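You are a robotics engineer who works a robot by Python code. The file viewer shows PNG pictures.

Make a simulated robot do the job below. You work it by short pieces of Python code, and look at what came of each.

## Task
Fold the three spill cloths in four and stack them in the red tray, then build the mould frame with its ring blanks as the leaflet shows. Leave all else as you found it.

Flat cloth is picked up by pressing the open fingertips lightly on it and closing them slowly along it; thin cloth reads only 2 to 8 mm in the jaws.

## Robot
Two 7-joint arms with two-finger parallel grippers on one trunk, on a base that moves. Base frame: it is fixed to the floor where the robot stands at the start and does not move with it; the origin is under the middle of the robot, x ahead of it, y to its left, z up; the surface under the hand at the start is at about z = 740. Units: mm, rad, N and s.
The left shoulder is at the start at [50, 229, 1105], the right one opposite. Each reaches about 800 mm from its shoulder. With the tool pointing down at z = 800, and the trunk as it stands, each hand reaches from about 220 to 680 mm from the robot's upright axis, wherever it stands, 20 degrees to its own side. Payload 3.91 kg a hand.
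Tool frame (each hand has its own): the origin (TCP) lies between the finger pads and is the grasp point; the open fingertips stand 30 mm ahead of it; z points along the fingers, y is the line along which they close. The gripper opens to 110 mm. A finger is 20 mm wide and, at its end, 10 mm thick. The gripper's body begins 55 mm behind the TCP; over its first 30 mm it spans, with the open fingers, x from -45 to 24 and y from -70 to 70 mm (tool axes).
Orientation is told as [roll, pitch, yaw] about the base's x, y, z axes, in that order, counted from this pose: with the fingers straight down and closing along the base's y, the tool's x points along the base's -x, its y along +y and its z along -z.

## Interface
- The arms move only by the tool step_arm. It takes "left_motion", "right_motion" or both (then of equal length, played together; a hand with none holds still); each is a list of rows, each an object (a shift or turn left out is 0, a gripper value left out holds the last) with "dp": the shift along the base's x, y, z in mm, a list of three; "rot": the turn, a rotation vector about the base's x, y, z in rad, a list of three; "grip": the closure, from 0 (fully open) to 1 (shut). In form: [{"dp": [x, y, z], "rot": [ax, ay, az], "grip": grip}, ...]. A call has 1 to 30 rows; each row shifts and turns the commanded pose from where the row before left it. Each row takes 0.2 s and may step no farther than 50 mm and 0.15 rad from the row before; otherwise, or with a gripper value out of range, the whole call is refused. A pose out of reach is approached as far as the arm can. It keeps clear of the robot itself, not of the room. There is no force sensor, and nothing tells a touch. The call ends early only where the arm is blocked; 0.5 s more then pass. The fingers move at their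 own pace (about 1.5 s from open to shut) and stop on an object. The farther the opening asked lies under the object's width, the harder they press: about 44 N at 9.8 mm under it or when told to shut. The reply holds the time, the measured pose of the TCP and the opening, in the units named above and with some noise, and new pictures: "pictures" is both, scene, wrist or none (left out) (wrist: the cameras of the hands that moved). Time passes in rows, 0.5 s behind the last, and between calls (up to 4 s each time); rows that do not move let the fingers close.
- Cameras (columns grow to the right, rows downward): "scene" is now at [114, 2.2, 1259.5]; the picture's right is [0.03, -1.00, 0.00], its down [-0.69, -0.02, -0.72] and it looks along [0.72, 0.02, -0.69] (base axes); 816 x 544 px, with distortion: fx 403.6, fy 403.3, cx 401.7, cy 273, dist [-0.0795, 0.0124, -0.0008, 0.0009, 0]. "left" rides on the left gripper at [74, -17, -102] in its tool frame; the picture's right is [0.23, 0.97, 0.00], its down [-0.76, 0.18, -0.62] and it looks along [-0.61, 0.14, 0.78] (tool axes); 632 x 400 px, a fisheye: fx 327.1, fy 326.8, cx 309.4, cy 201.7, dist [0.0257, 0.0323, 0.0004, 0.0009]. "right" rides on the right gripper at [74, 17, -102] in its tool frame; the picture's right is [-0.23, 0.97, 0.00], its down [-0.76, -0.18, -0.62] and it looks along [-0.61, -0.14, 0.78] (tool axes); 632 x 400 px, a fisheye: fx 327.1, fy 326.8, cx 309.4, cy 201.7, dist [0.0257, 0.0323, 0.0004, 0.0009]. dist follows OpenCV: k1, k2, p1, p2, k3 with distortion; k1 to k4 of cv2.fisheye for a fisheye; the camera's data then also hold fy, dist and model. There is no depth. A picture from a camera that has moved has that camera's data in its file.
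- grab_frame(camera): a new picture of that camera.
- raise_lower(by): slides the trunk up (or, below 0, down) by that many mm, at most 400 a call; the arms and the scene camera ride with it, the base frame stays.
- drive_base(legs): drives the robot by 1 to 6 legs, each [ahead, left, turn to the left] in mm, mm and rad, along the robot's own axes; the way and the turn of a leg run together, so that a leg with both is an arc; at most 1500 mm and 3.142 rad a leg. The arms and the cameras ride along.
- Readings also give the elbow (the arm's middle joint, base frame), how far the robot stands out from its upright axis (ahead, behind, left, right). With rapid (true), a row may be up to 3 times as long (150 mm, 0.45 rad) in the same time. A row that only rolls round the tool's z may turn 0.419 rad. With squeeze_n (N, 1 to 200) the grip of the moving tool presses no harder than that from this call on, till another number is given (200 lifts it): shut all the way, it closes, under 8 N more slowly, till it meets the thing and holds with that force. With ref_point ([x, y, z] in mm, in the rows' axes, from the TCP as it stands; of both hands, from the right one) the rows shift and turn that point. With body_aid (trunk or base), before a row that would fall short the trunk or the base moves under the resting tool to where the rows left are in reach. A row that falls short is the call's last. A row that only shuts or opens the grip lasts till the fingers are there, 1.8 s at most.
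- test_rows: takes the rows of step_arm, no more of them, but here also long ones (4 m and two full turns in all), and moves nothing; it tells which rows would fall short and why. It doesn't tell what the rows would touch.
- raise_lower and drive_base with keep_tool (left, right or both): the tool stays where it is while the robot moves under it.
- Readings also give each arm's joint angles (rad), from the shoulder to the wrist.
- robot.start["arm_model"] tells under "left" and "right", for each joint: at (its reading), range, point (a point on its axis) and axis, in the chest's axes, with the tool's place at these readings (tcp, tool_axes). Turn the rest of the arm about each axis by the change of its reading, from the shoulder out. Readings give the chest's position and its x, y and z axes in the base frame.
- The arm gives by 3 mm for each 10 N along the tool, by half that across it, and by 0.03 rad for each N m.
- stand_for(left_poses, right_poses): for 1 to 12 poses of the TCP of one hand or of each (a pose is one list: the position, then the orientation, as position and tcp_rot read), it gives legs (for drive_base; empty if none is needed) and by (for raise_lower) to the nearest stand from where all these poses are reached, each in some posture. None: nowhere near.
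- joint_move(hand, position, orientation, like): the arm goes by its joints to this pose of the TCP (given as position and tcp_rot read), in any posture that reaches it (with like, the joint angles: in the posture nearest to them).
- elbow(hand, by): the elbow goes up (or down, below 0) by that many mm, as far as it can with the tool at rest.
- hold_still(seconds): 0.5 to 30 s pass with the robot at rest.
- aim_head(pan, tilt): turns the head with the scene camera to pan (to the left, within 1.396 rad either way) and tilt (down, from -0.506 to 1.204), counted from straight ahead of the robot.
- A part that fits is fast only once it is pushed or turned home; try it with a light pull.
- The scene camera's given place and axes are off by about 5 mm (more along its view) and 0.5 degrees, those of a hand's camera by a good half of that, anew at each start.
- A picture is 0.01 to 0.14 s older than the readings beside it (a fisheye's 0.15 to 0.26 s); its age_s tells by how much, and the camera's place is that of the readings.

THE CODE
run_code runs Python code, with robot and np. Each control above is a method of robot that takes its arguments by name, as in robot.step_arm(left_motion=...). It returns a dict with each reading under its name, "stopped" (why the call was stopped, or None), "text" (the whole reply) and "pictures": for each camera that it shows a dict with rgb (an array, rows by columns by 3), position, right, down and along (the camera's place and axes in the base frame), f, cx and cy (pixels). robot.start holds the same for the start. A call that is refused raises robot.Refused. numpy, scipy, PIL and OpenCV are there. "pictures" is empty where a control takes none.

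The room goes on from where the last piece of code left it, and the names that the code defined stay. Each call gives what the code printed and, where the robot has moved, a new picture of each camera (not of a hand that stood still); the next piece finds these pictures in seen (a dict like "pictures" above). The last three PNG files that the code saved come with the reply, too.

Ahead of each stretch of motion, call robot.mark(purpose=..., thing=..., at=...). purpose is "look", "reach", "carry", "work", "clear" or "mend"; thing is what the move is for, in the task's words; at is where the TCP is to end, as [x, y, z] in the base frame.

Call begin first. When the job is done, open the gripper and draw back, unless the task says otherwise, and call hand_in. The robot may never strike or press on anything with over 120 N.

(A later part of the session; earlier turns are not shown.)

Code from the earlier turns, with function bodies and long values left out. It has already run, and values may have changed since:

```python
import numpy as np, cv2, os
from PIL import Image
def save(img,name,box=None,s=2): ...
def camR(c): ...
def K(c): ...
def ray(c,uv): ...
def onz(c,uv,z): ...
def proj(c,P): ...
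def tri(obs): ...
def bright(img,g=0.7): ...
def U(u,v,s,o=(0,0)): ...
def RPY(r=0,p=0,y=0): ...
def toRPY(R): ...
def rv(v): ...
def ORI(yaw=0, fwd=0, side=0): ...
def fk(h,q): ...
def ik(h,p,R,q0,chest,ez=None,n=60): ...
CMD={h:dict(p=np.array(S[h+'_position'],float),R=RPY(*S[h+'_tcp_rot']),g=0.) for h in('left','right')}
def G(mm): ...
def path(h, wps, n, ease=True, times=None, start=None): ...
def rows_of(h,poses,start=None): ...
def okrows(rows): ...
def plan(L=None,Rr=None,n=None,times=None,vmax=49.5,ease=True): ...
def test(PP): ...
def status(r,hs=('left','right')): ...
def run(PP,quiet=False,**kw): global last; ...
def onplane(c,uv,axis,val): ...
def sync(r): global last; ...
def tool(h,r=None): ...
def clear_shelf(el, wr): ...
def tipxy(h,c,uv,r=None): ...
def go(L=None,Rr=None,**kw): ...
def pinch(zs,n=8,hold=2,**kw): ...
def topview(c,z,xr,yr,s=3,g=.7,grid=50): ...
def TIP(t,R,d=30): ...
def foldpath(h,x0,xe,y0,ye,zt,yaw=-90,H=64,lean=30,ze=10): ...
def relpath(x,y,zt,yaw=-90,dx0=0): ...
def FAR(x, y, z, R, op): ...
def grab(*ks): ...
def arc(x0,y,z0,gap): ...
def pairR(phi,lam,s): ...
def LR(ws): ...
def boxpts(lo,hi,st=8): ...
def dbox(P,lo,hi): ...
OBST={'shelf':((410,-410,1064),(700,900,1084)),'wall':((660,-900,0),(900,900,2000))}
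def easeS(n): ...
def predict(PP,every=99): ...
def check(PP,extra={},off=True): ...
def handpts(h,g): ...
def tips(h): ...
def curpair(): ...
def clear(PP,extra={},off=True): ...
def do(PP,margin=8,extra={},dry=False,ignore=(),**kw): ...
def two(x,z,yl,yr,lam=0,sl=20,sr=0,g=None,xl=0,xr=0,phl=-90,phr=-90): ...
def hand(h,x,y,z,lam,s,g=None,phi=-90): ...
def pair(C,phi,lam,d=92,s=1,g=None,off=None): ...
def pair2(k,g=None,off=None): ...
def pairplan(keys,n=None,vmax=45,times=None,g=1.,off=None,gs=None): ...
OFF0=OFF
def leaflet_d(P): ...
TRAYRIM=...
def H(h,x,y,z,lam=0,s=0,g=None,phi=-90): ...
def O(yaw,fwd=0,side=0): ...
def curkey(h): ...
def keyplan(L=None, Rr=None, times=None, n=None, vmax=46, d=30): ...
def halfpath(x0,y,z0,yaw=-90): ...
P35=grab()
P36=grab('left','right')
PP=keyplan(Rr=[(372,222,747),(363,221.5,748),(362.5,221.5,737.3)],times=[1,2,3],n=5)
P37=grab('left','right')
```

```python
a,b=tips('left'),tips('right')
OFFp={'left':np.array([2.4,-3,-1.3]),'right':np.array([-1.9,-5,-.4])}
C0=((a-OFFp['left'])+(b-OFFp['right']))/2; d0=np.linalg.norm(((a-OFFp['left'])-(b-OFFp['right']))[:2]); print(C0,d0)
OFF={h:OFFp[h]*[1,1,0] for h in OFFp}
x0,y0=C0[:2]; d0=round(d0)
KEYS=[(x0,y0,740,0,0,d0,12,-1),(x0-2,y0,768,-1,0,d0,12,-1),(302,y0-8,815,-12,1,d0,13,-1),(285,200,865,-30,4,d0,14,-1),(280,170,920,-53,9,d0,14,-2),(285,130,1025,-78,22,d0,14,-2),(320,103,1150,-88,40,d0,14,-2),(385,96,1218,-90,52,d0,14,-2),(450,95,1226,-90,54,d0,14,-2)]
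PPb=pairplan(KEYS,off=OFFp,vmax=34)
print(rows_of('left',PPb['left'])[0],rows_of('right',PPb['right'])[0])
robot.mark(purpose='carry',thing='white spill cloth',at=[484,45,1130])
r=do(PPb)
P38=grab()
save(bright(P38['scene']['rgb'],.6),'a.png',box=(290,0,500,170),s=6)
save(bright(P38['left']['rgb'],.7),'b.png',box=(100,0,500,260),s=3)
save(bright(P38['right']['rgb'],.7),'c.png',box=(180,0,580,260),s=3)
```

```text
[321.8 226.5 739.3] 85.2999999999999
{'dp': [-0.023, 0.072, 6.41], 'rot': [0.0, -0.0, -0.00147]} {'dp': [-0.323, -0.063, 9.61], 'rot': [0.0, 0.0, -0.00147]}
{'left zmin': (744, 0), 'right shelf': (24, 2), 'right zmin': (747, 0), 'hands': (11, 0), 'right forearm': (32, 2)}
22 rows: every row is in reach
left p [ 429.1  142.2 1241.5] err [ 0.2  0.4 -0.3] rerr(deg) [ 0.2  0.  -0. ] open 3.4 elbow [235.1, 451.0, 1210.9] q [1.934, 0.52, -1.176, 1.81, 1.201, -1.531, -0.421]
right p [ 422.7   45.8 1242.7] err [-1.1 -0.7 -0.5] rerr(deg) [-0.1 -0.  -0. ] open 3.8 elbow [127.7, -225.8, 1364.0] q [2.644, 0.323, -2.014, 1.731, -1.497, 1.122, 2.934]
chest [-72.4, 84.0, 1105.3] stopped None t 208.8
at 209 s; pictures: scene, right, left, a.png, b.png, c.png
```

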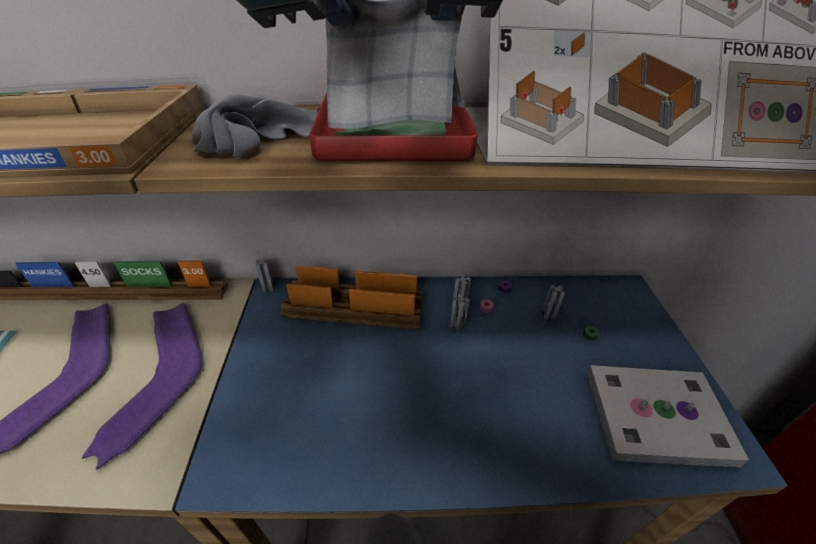

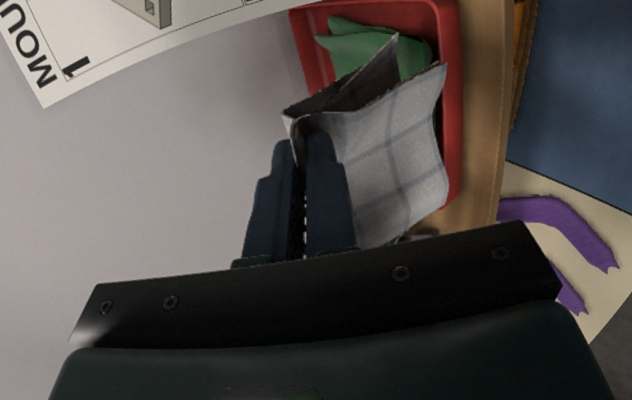

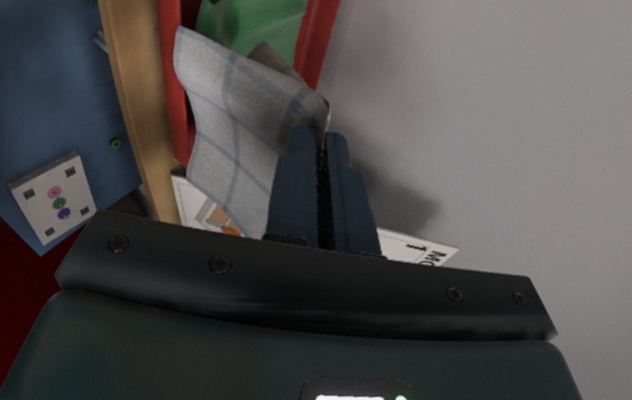

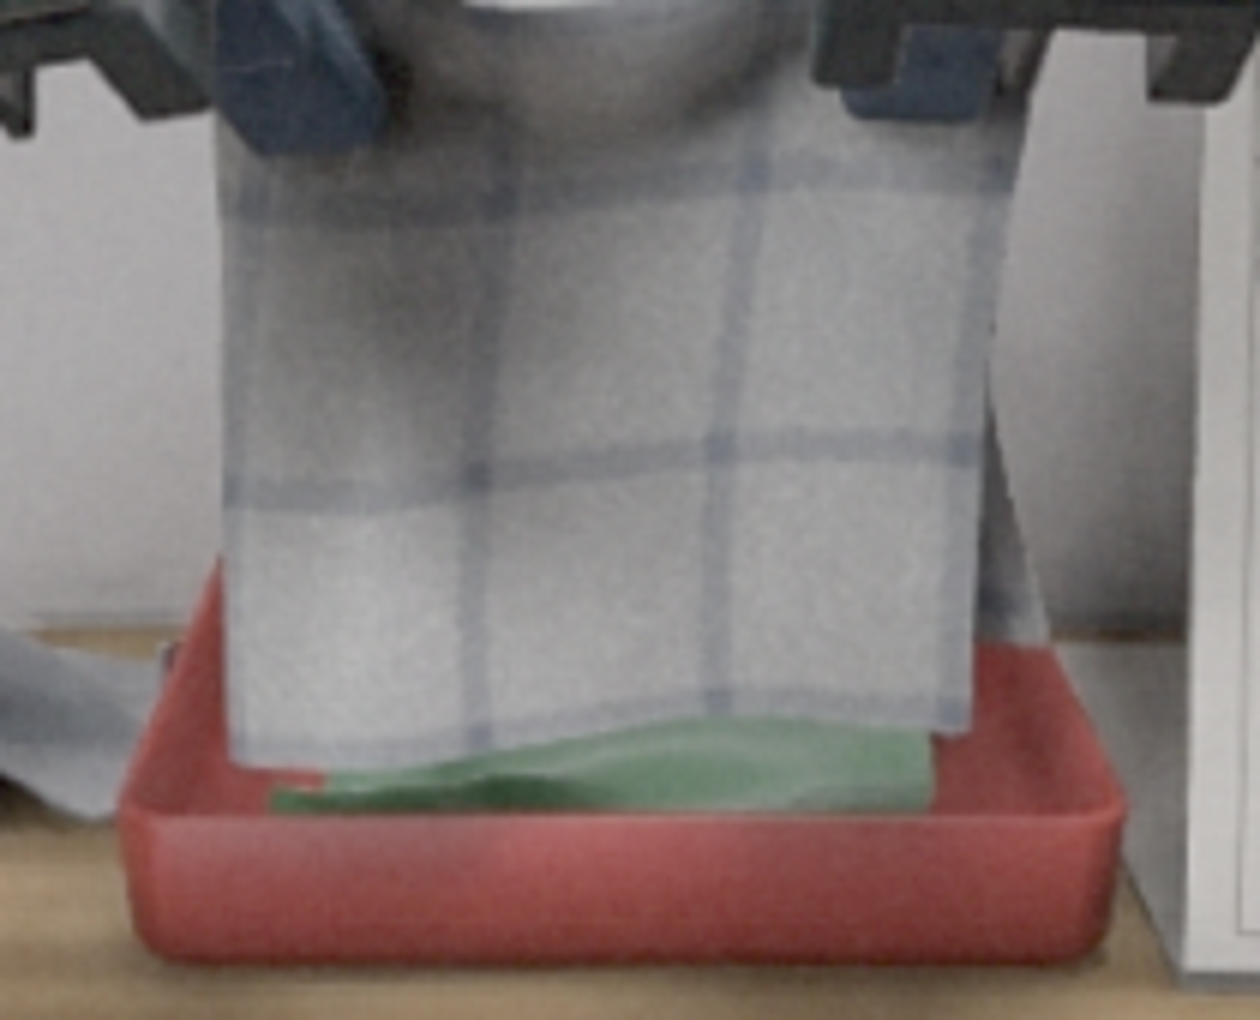

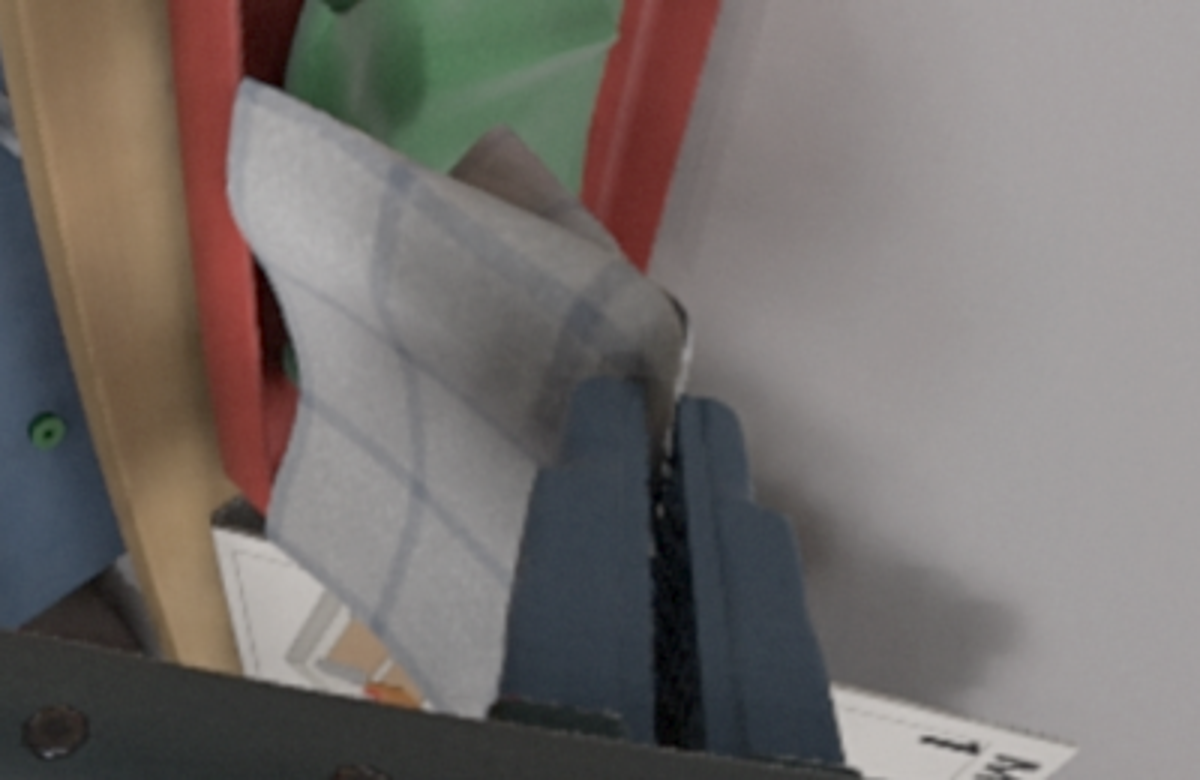

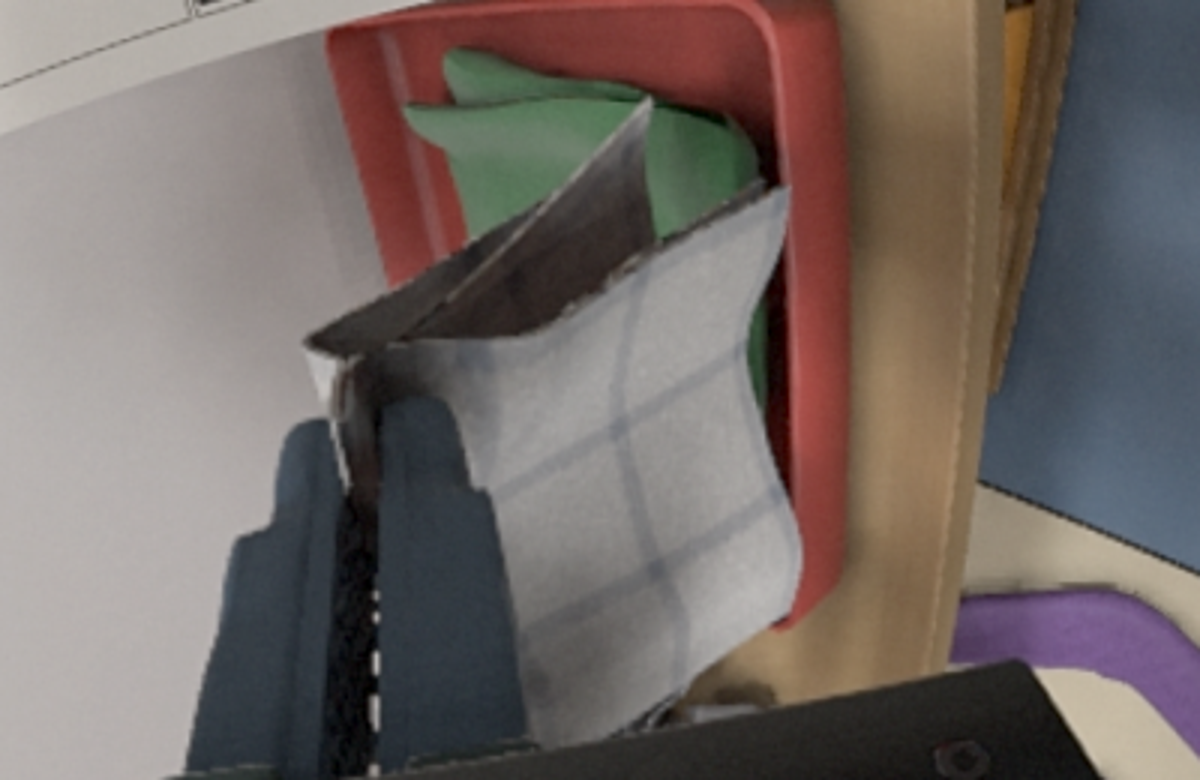

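```python
import inspect
print(KEYS[-1],OFFp,OFF0,TRAYRIM,OBST)
P=grab('scene','left','right')
for k in P: save(P[k]['rgb'],'now_'+k+'.png') 
```

```text
(450, 95, 1226, -90, 54, 85, 14, -2) {'left': array([ 2.4, -3. , -1.3]), 'right': array([-1.9, -5. , -0.4])} {'left': array([ 3.5, -3. ,  1. ]), 'right': array([ -3., -12.,   0.])} {'rimN': ((455, 0, 1080), (461, 180, 1107)), 'rimF': ((631, 0, 1080), (640, 180, 1107)), 'rimR': ((455, -1, 1080), (640, 4, 1107)), 'rimL': ((455, 175, 1080), (640, 181, 1107))} {'shelf': ((410, -410, 1064), (700, 900, 1082)), 'wall': ((660, -900, 0), (900, 900, 2000))}
at 210 s; pictures: now_scene.png, now_left.png, now_right.png
```

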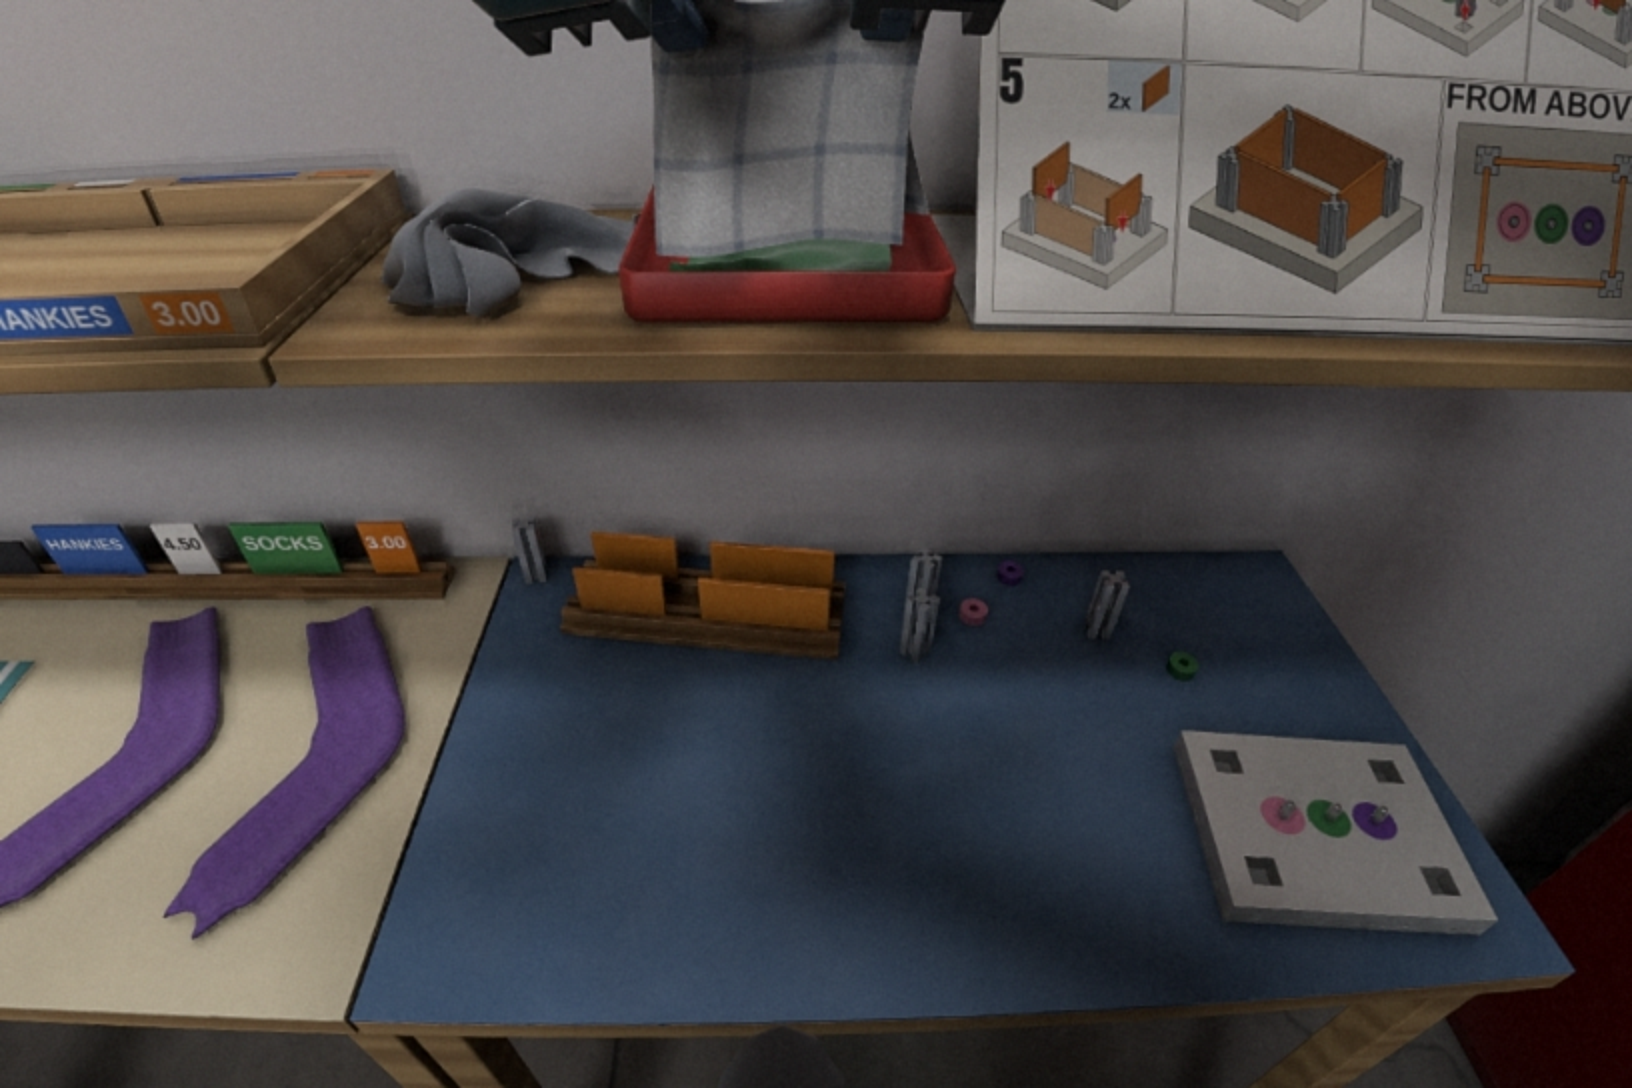

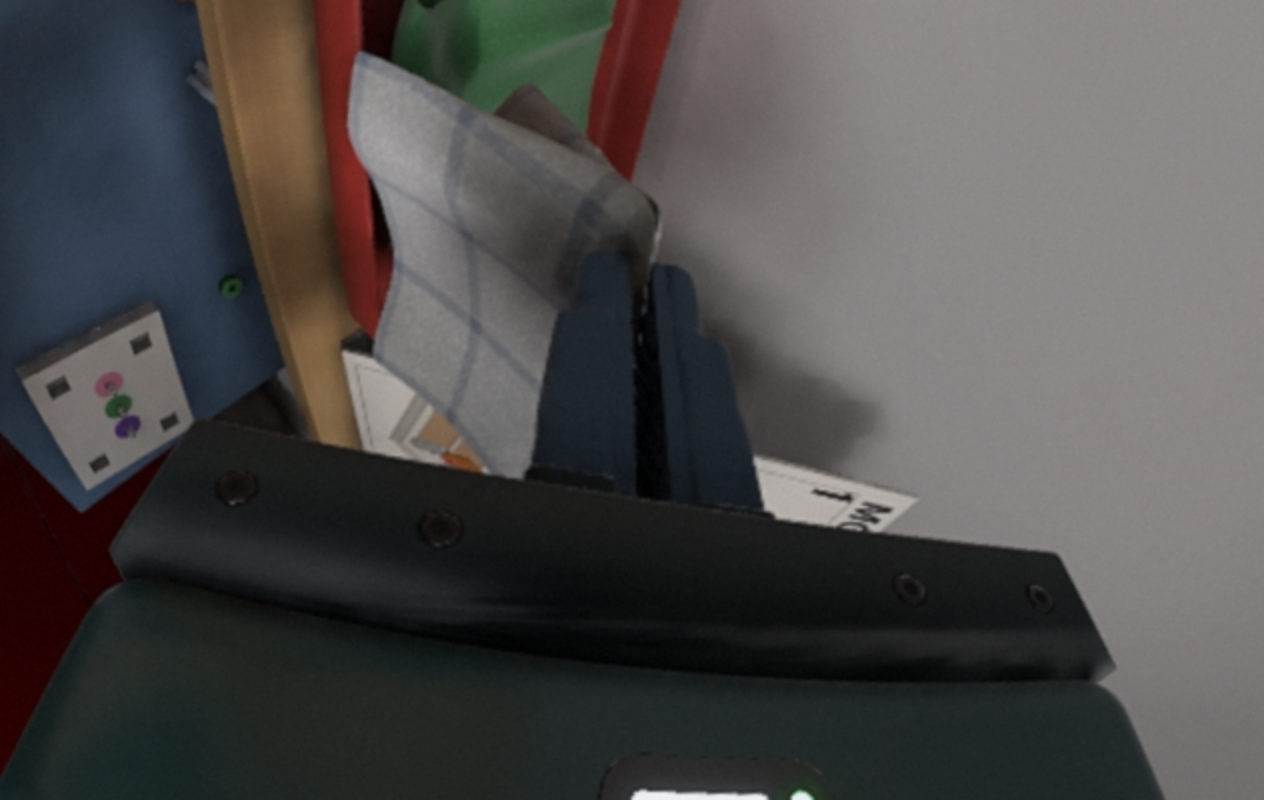

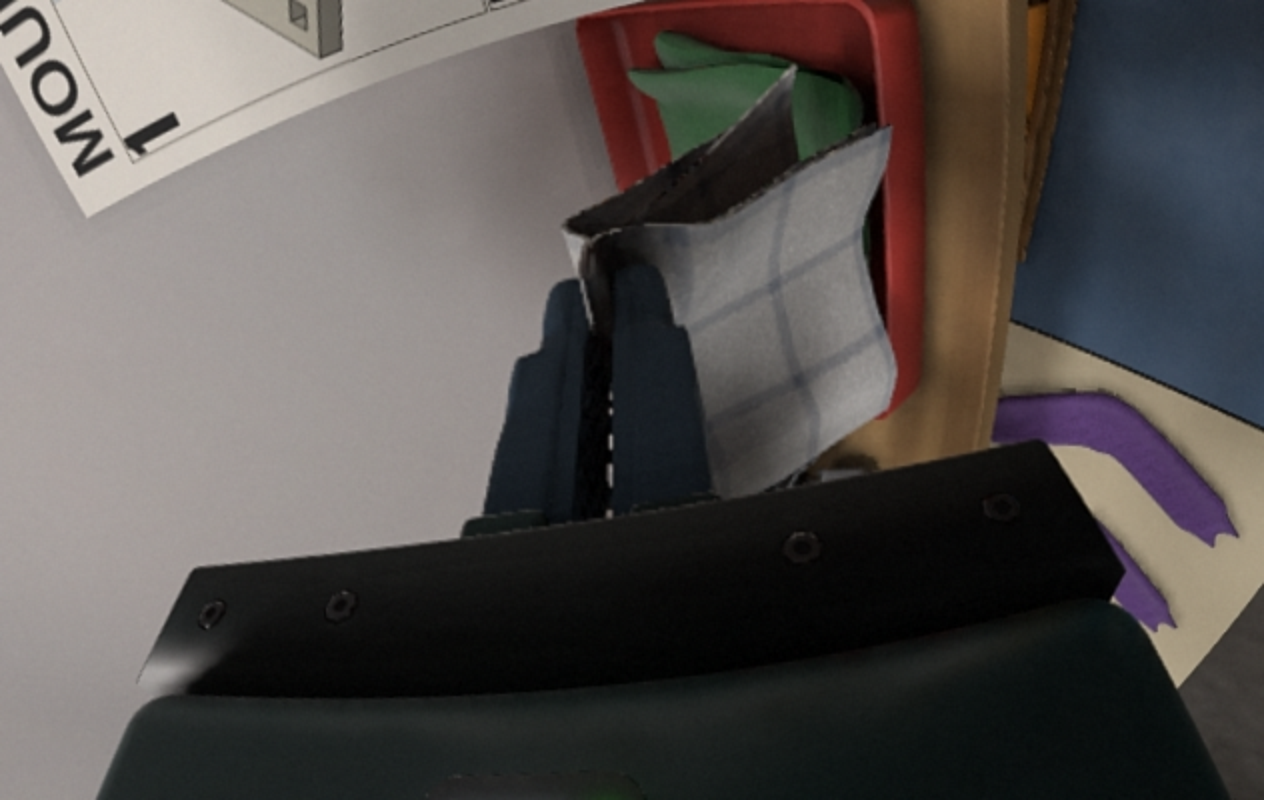

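```python
robot.mark(purpose='carry',thing='white spill cloth',at=[490,95,1130])
d=85
LAY1=[KEYS[-1],(490,96,1226,-90,56,d,14,-2),(570,95,1223,-90,60,d,14,-2),(612,95,1208,-90,62,d,14,-2),(611,95,1192,-90,62,d,14,-2),(584,95,1172,-90,59,d,14,-2)]
do(pairplan(LAY1,off=OFFp,vmax=17,times=[2,5,7.5,9,11.5],n=14),extra=TRAYRIM,margin=6)
```

```text
{'left zmin': (1152, 13), 'right leaflet': (32, 11), 'right zmin': (1157, 13), 'hands': (16, 0)}
14 rows: every row is in reach
left p [ 561.2  141.9 1185.5] err [-0.2  0.1 -0.2] rerr(deg) [ 0.2 -0.1  0.2] open 3.4 elbow [261.1, 426.1, 1165.2] q [1.763, 0.433, -1.278, 1.482, 0.97, -1.204, -0.611]
right p [ 555.    45.6 1186.4] err [-1.4 -0.9 -0.6] rerr(deg) [ 0.1 -0.2 -0.1] open 3.8 elbow [206.9, -196.0, 1308.9] q [2.33, 0.222, -2.089, 1.428, -1.785, 0.942, 2.913]
chest [-72.4, 84.0, 1105.1] stopped None t 212.7
at 213 s; pictures: scene, right, left
```

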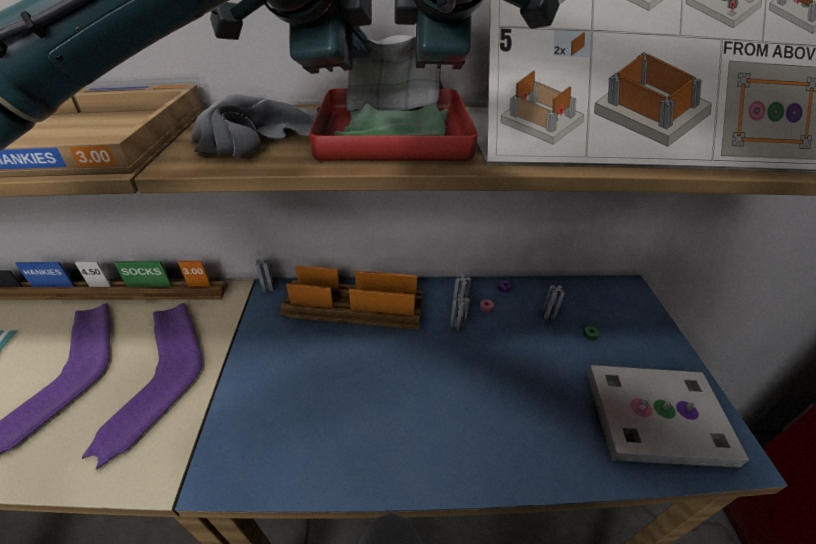

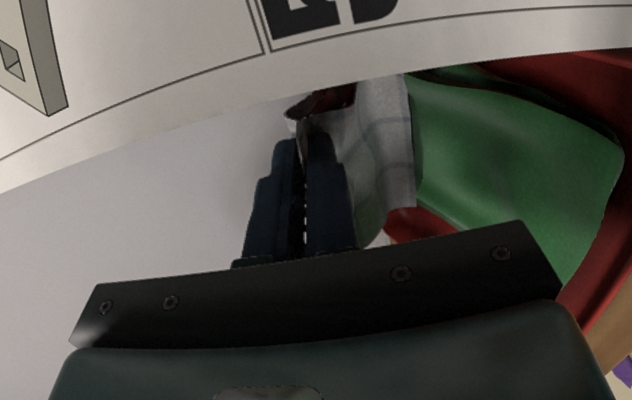

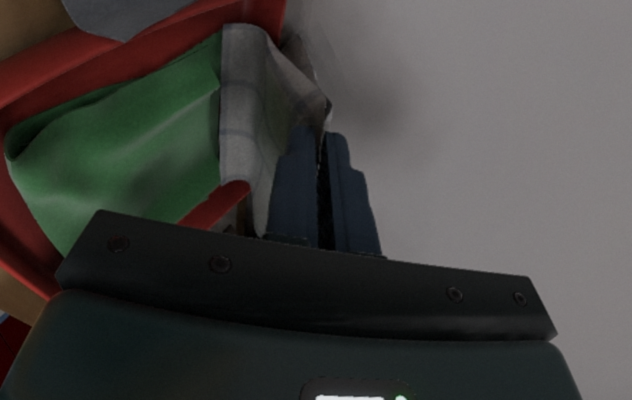

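```python
P39=grab()
save(bright(P39['left']['rgb'],.7),'a.png',(100,0,420,260),4)
save(bright(P39['right']['rgb'],.7),'b.png',(230,40,550,300),4)
save(bright(P39['scene']['rgb'],.7),'c.png',(290,20,500,170),6)
```

```text
at 213 s; pictures: a.png, b.png, c.png
```

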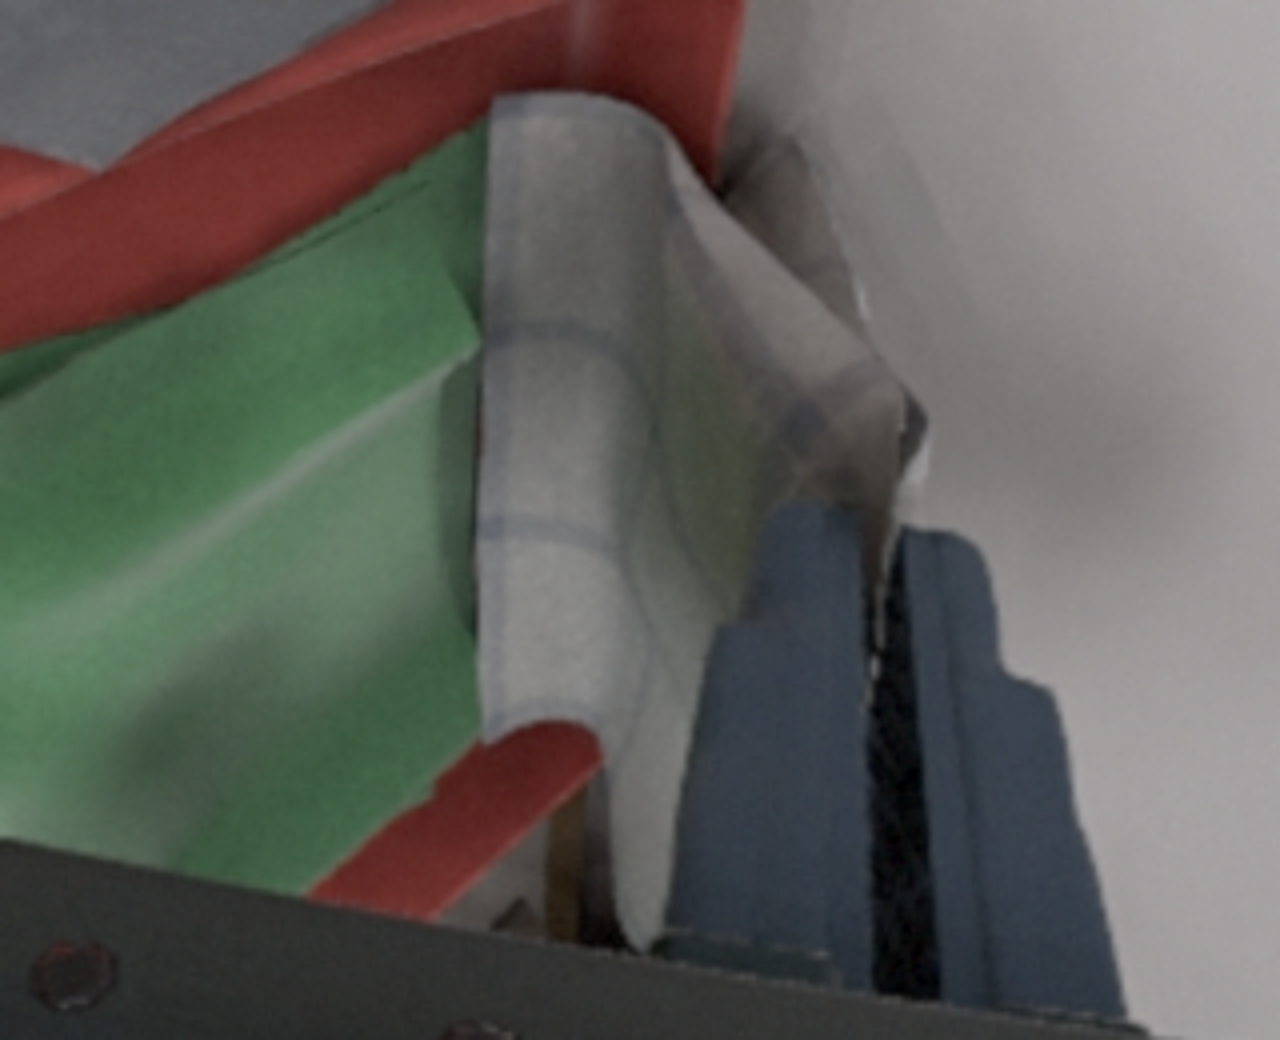

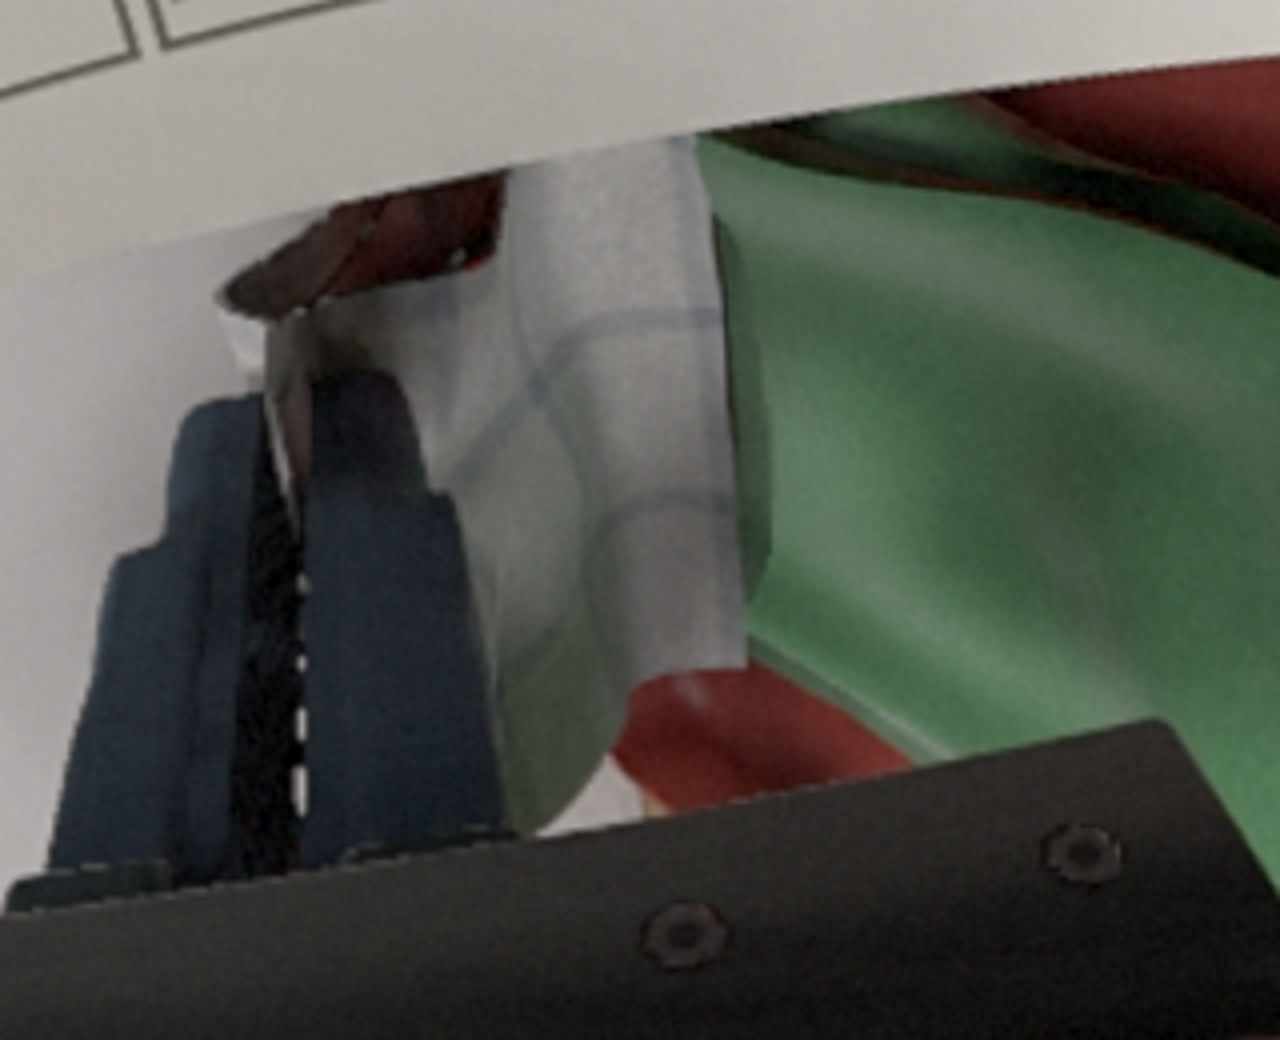

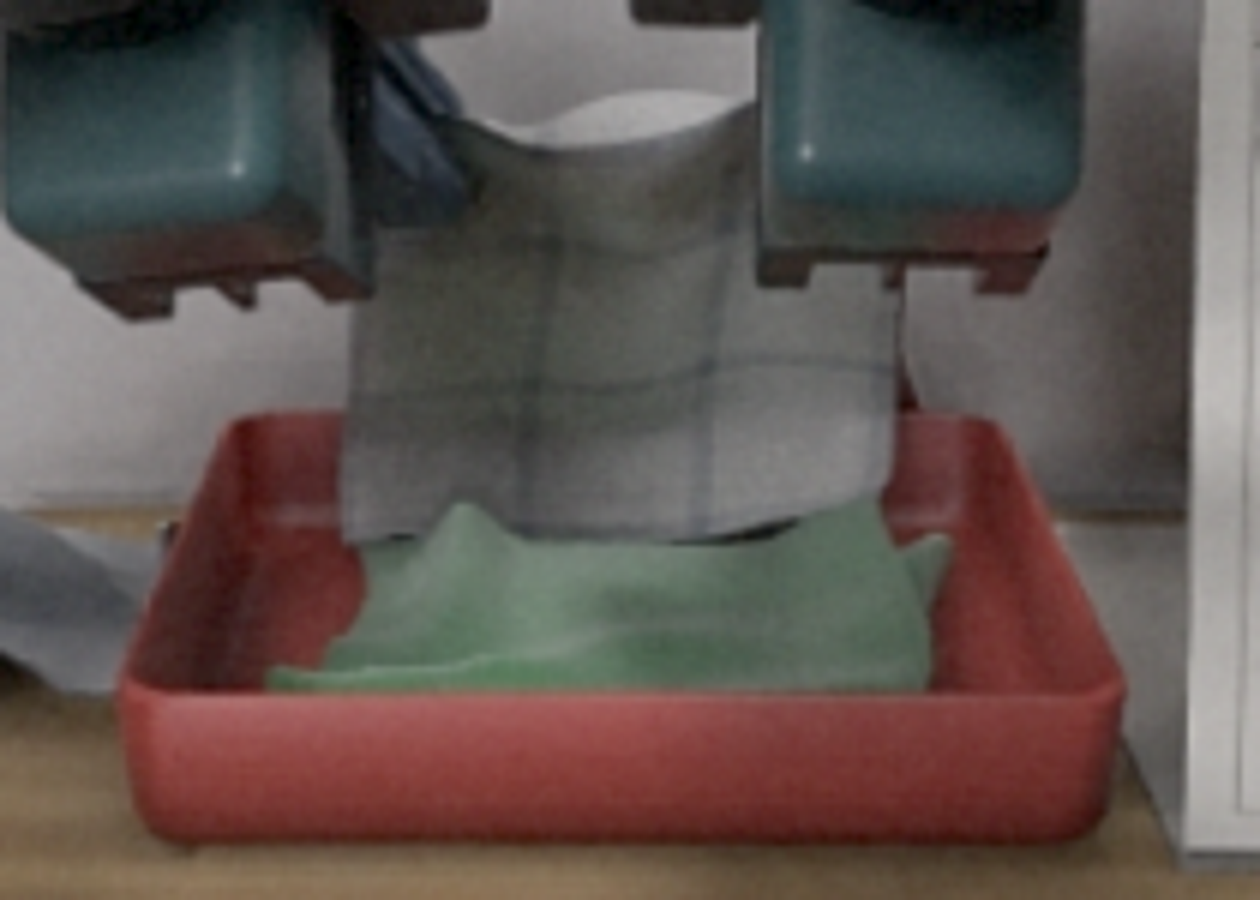

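```python
cl,cr,cs=P39['left'],P39['right'],P39['scene']
A=tri([(cl,U(495,95,4,(100,0))),(cr,U(748,668,4,(230,40))),(cs,U(345,542,6,(290,20)))]); print(A)
print(tri([(cl,U(495,95,4,(100,0))),(cs,U(345,542,6,(290,20)))]))
print('green peak',tri([(cl,U(478,348,4,(100,0))),(cs,U(462,503,6,(290,20)))]))
print('near-right corner',tri([(cl,U(485,742,4,(100,0))),(cs,U(880,495,6,(290,20)))]))
for z in(1085,1095,1107): print(z,'far-left end',onz(cl,U(790,135,4,(100,0)),z), onz(cl,U(720,195,4,(100,0)),z))
print(tips('left'),tips('right'))
```

```text
(array([ 608.7,  159. , 1083.1]), [4.1, 4.8, 0.9])
(array([ 613.7,  158.7, 1083.1]), [0.9, 0.9])
green peak (array([ 597.3,  129.3, 1097.8]), [1.9, 1.9])
near-right corner (array([ 601. ,   36.3, 1098.6]), [2.0, 2.0])
1085 far-left end [ 695.5  130.5 1085. ] [ 675.1  122.8 1085. ]
1095 far-left end [ 678.7  138.8 1095. ] [ 659.9  131.8 1095. ]
1107 far-left end [ 658.6  148.9 1107. ] [ 641.7  142.6 1107. ]
[ 586.4  134.5 1170.7] [ 582.1   47.5 1171.6]
at 213 s; pictures: none, as the robot has not moved
```

```python
LAY2=[LAY1[-1],(566,94,1184,-90,56,d,14,-2),(542,93,1172,-90,52,d,14,-2),(521,92,1149,-90,47,d,14,-2),(507,92,1124,-90,43,d,14,-2),(502,92,1108,-90,41,d,14,-2)]
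do(pairplan(LAY2,off=OFFp,vmax=17,times=[2,4,6.5,9,11],n=14),extra=TRAYRIM,margin=6)
P40=grab()
save(bright(P40['left']['rgb'],.7),'a.png',None,2)
save(bright(P40['right']['rgb'],.7),'b.png',None,2)
save(bright(P40['scene']['rgb'],.7),'c.png',(290,20,500,170),6)
```

```text
{'left shelf': (16, 13), 'left rimN': (15, 13), 'left rimL': (25, 13), 'left zmin': (1098, 13), 'right shelf': (19, 13), 'right rimN': (15, 13), 'right rimR': (35, 11), 'right leaflet': (34, 0), 'right zmin': (1101, 13), 'hands': (16, 0)}
14 rows: every row is in reach
left p [ 485.1  138.8 1128.9] err [-0.2  0.   0.2] rerr(deg) [-0.1 -0.3  0.3] open 3.4 elbow [255.0, 442.9, 1158.1] q [1.735, 0.494, -1.265, 1.679, 1.203, -1.421, -0.478]
right p [ 478.9   42.8 1129.4] err [-1.5 -0.7 -0.8] rerr(deg) [-0.   0.2  0.1] open 3.8 elbow [199.8, -219.0, 1309.9] q [2.344, 0.3, -2.033, 1.616, -1.517, 1.091, 2.857]
chest [-72.4, 84.1, 1105.8] stopped None t 215.9
at 216 s; pictures: scene, right, left, a.png, b.png, c.png
```

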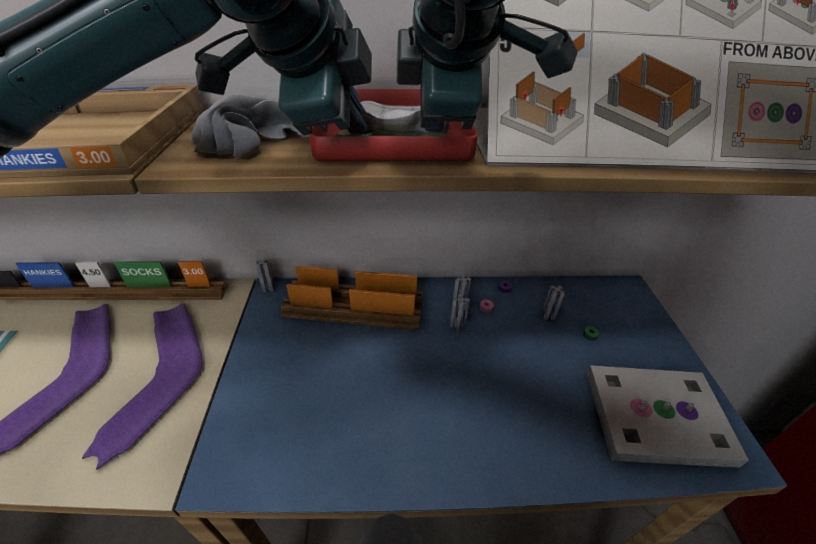

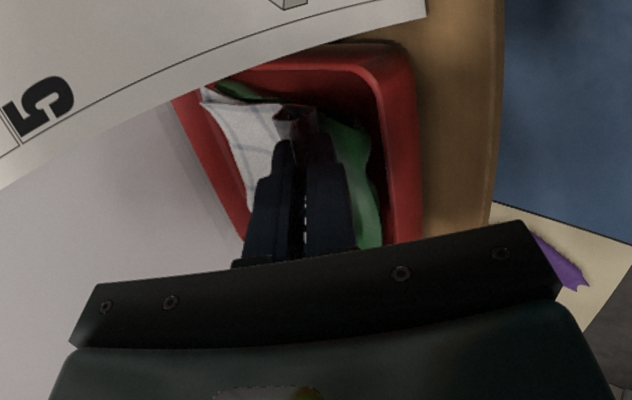

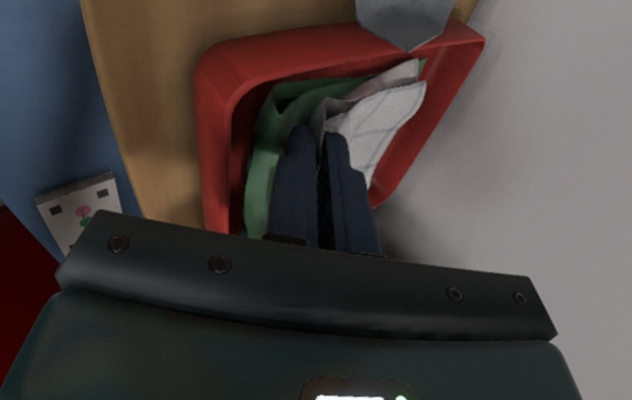

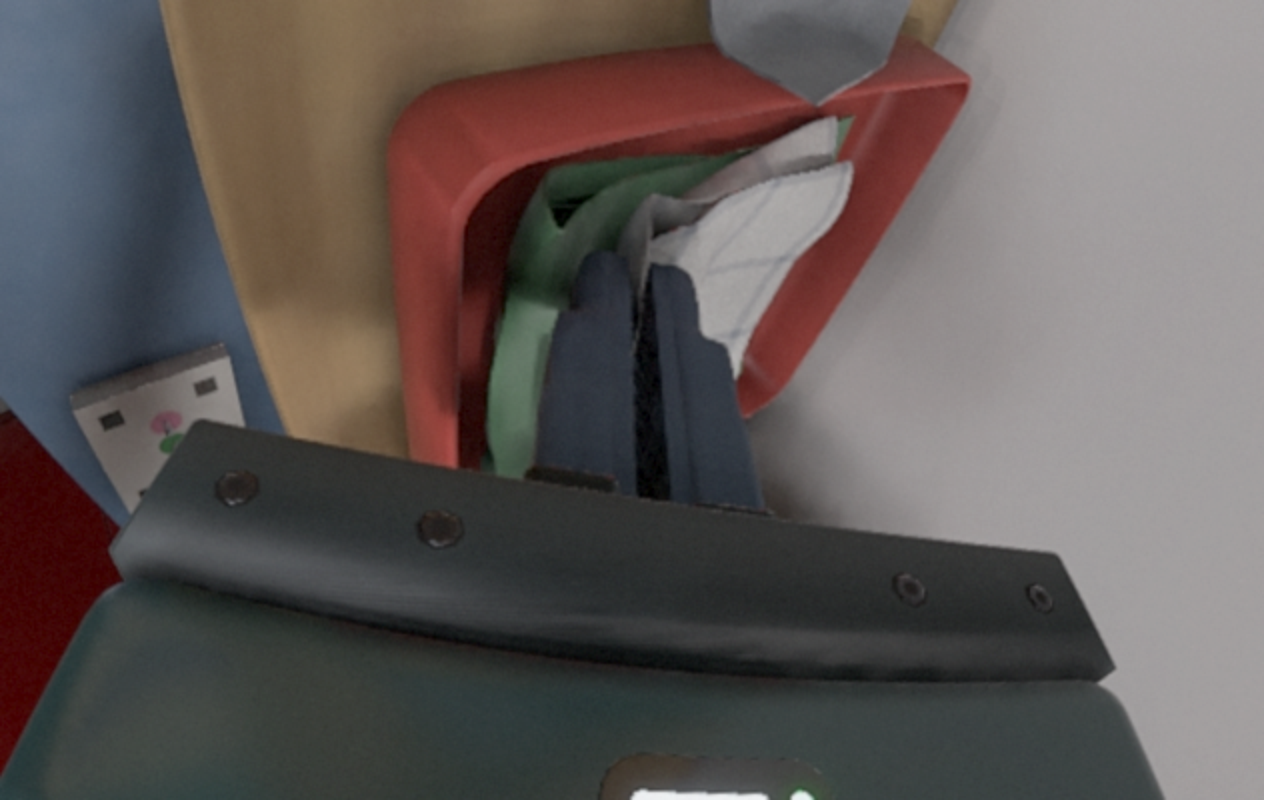

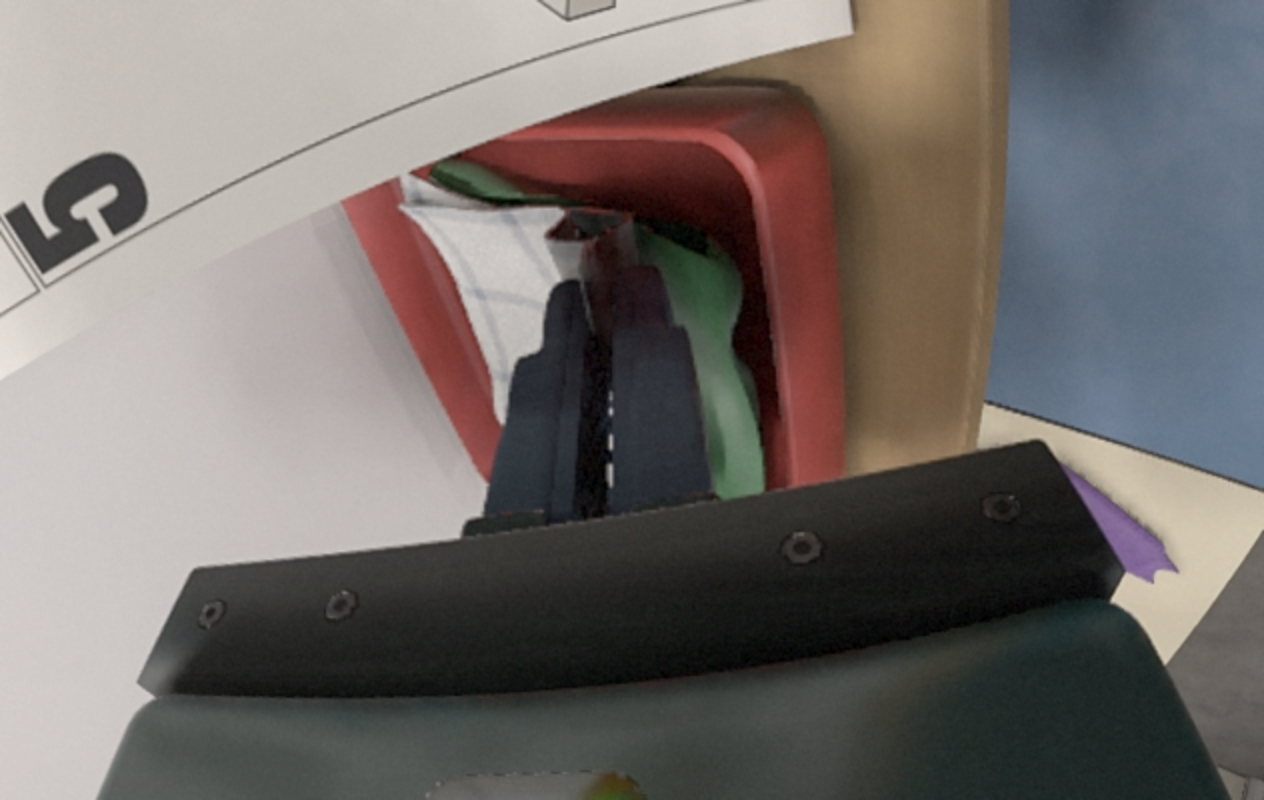

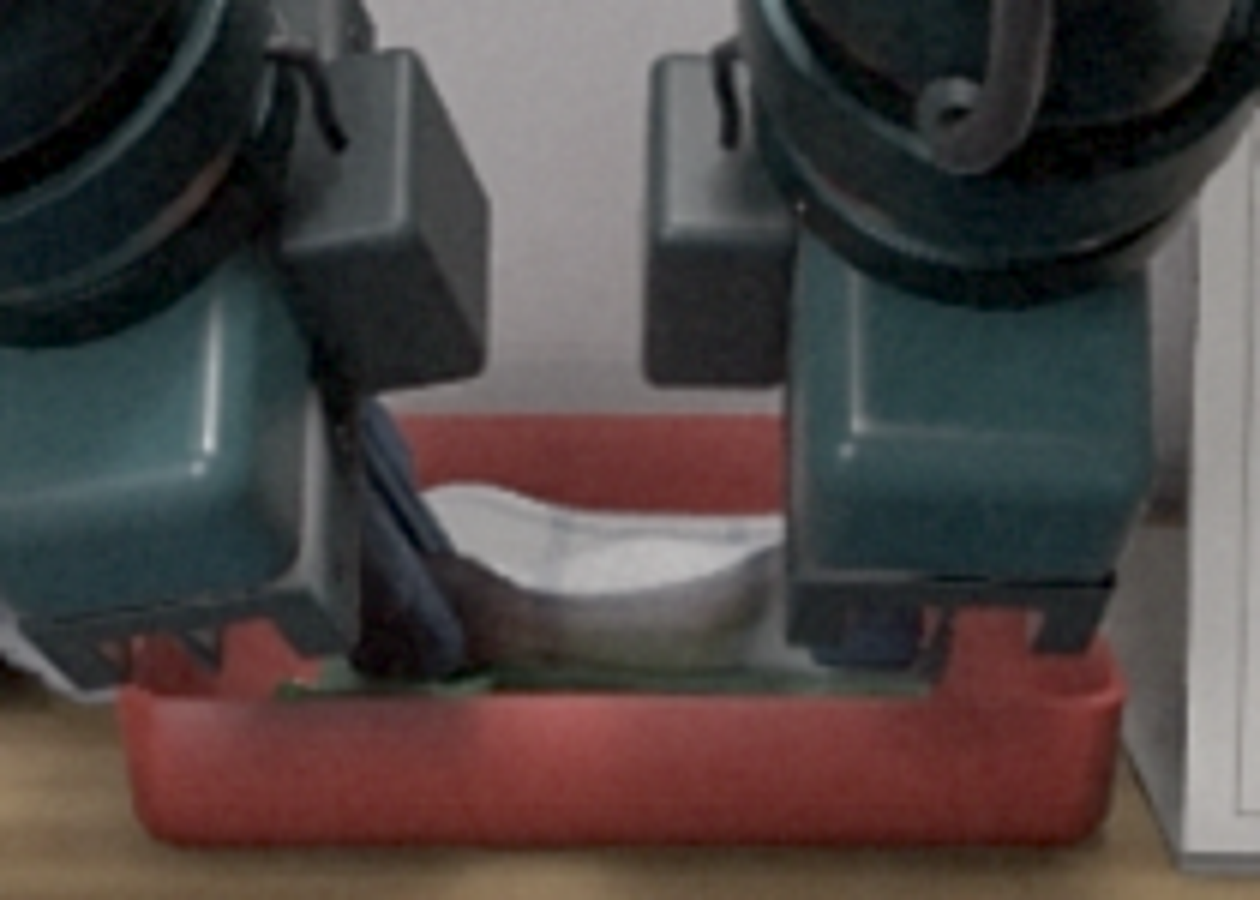

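```python
robot.mark(purpose='clear',thing='white spill cloth',at=[400,160,1220])
REL=[LAY2[-1],(502,92,1108,-90,41,d,14,-2),(498,92,1113,-90,41,d,14,-2),(480,92,1133,-90,41,88,14,-2),(448,93,1172,-90,41,100,14,-2),(416,95,1204,-90,41,125,14,-2)]
do(pairplan(REL,off=OFFp,times=[2.5,4,7,9.5,11.5],n=12,gs=[1,G(15),G(17),G(18),G(20),G(24)]),extra=TRAYRIM,margin=4)
OFF=OFF0
P41=grab()
save(bright(P41['left']['rgb'],.7),'a.png',None,2)
save(bright(P41['right']['rgb'],.7),'b.png',None,2)
save(bright(P41['scene']['rgb'],.7),'c.png',(170,20,500,190),4.5)
```

```text
{'left shelf': (12, 2), 'left rimN': (7, 4), 'left rimL': (24, 2), 'left zmin': (1094, 2), 'right shelf': (14, 2), 'right rimN': (7, 3), 'right rimR': (35, 3), 'right leaflet': (38, 2), 'right zmin': (1096, 2), 'hands': (16, 0)}
12 rows: every row is in reach
left p [ 398.9  162.  1225. ] err [-0.4  0.2  0.3] rerr(deg) [0.  0.  0.3] open 23.2 elbow [229.1, 460.8, 1211.0] q [1.937, 0.555, -1.131, 1.799, 1.429, -1.651, -0.408]
right p [ 392.9   25.4 1225.9] err [-1.5 -1.1 -0.3] rerr(deg) [-0.1 -0.1  0.2] open 23.8 elbow [141.9, -253.0, 1344.9] q [2.564, 0.417, -1.885, 1.733, -1.335, 1.304, 2.813]
chest [-72.3, 84.0, 1104.9] stopped None t 219.4
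at 219 s; pictures: scene, right, left, a.png, b.png, c.png
```

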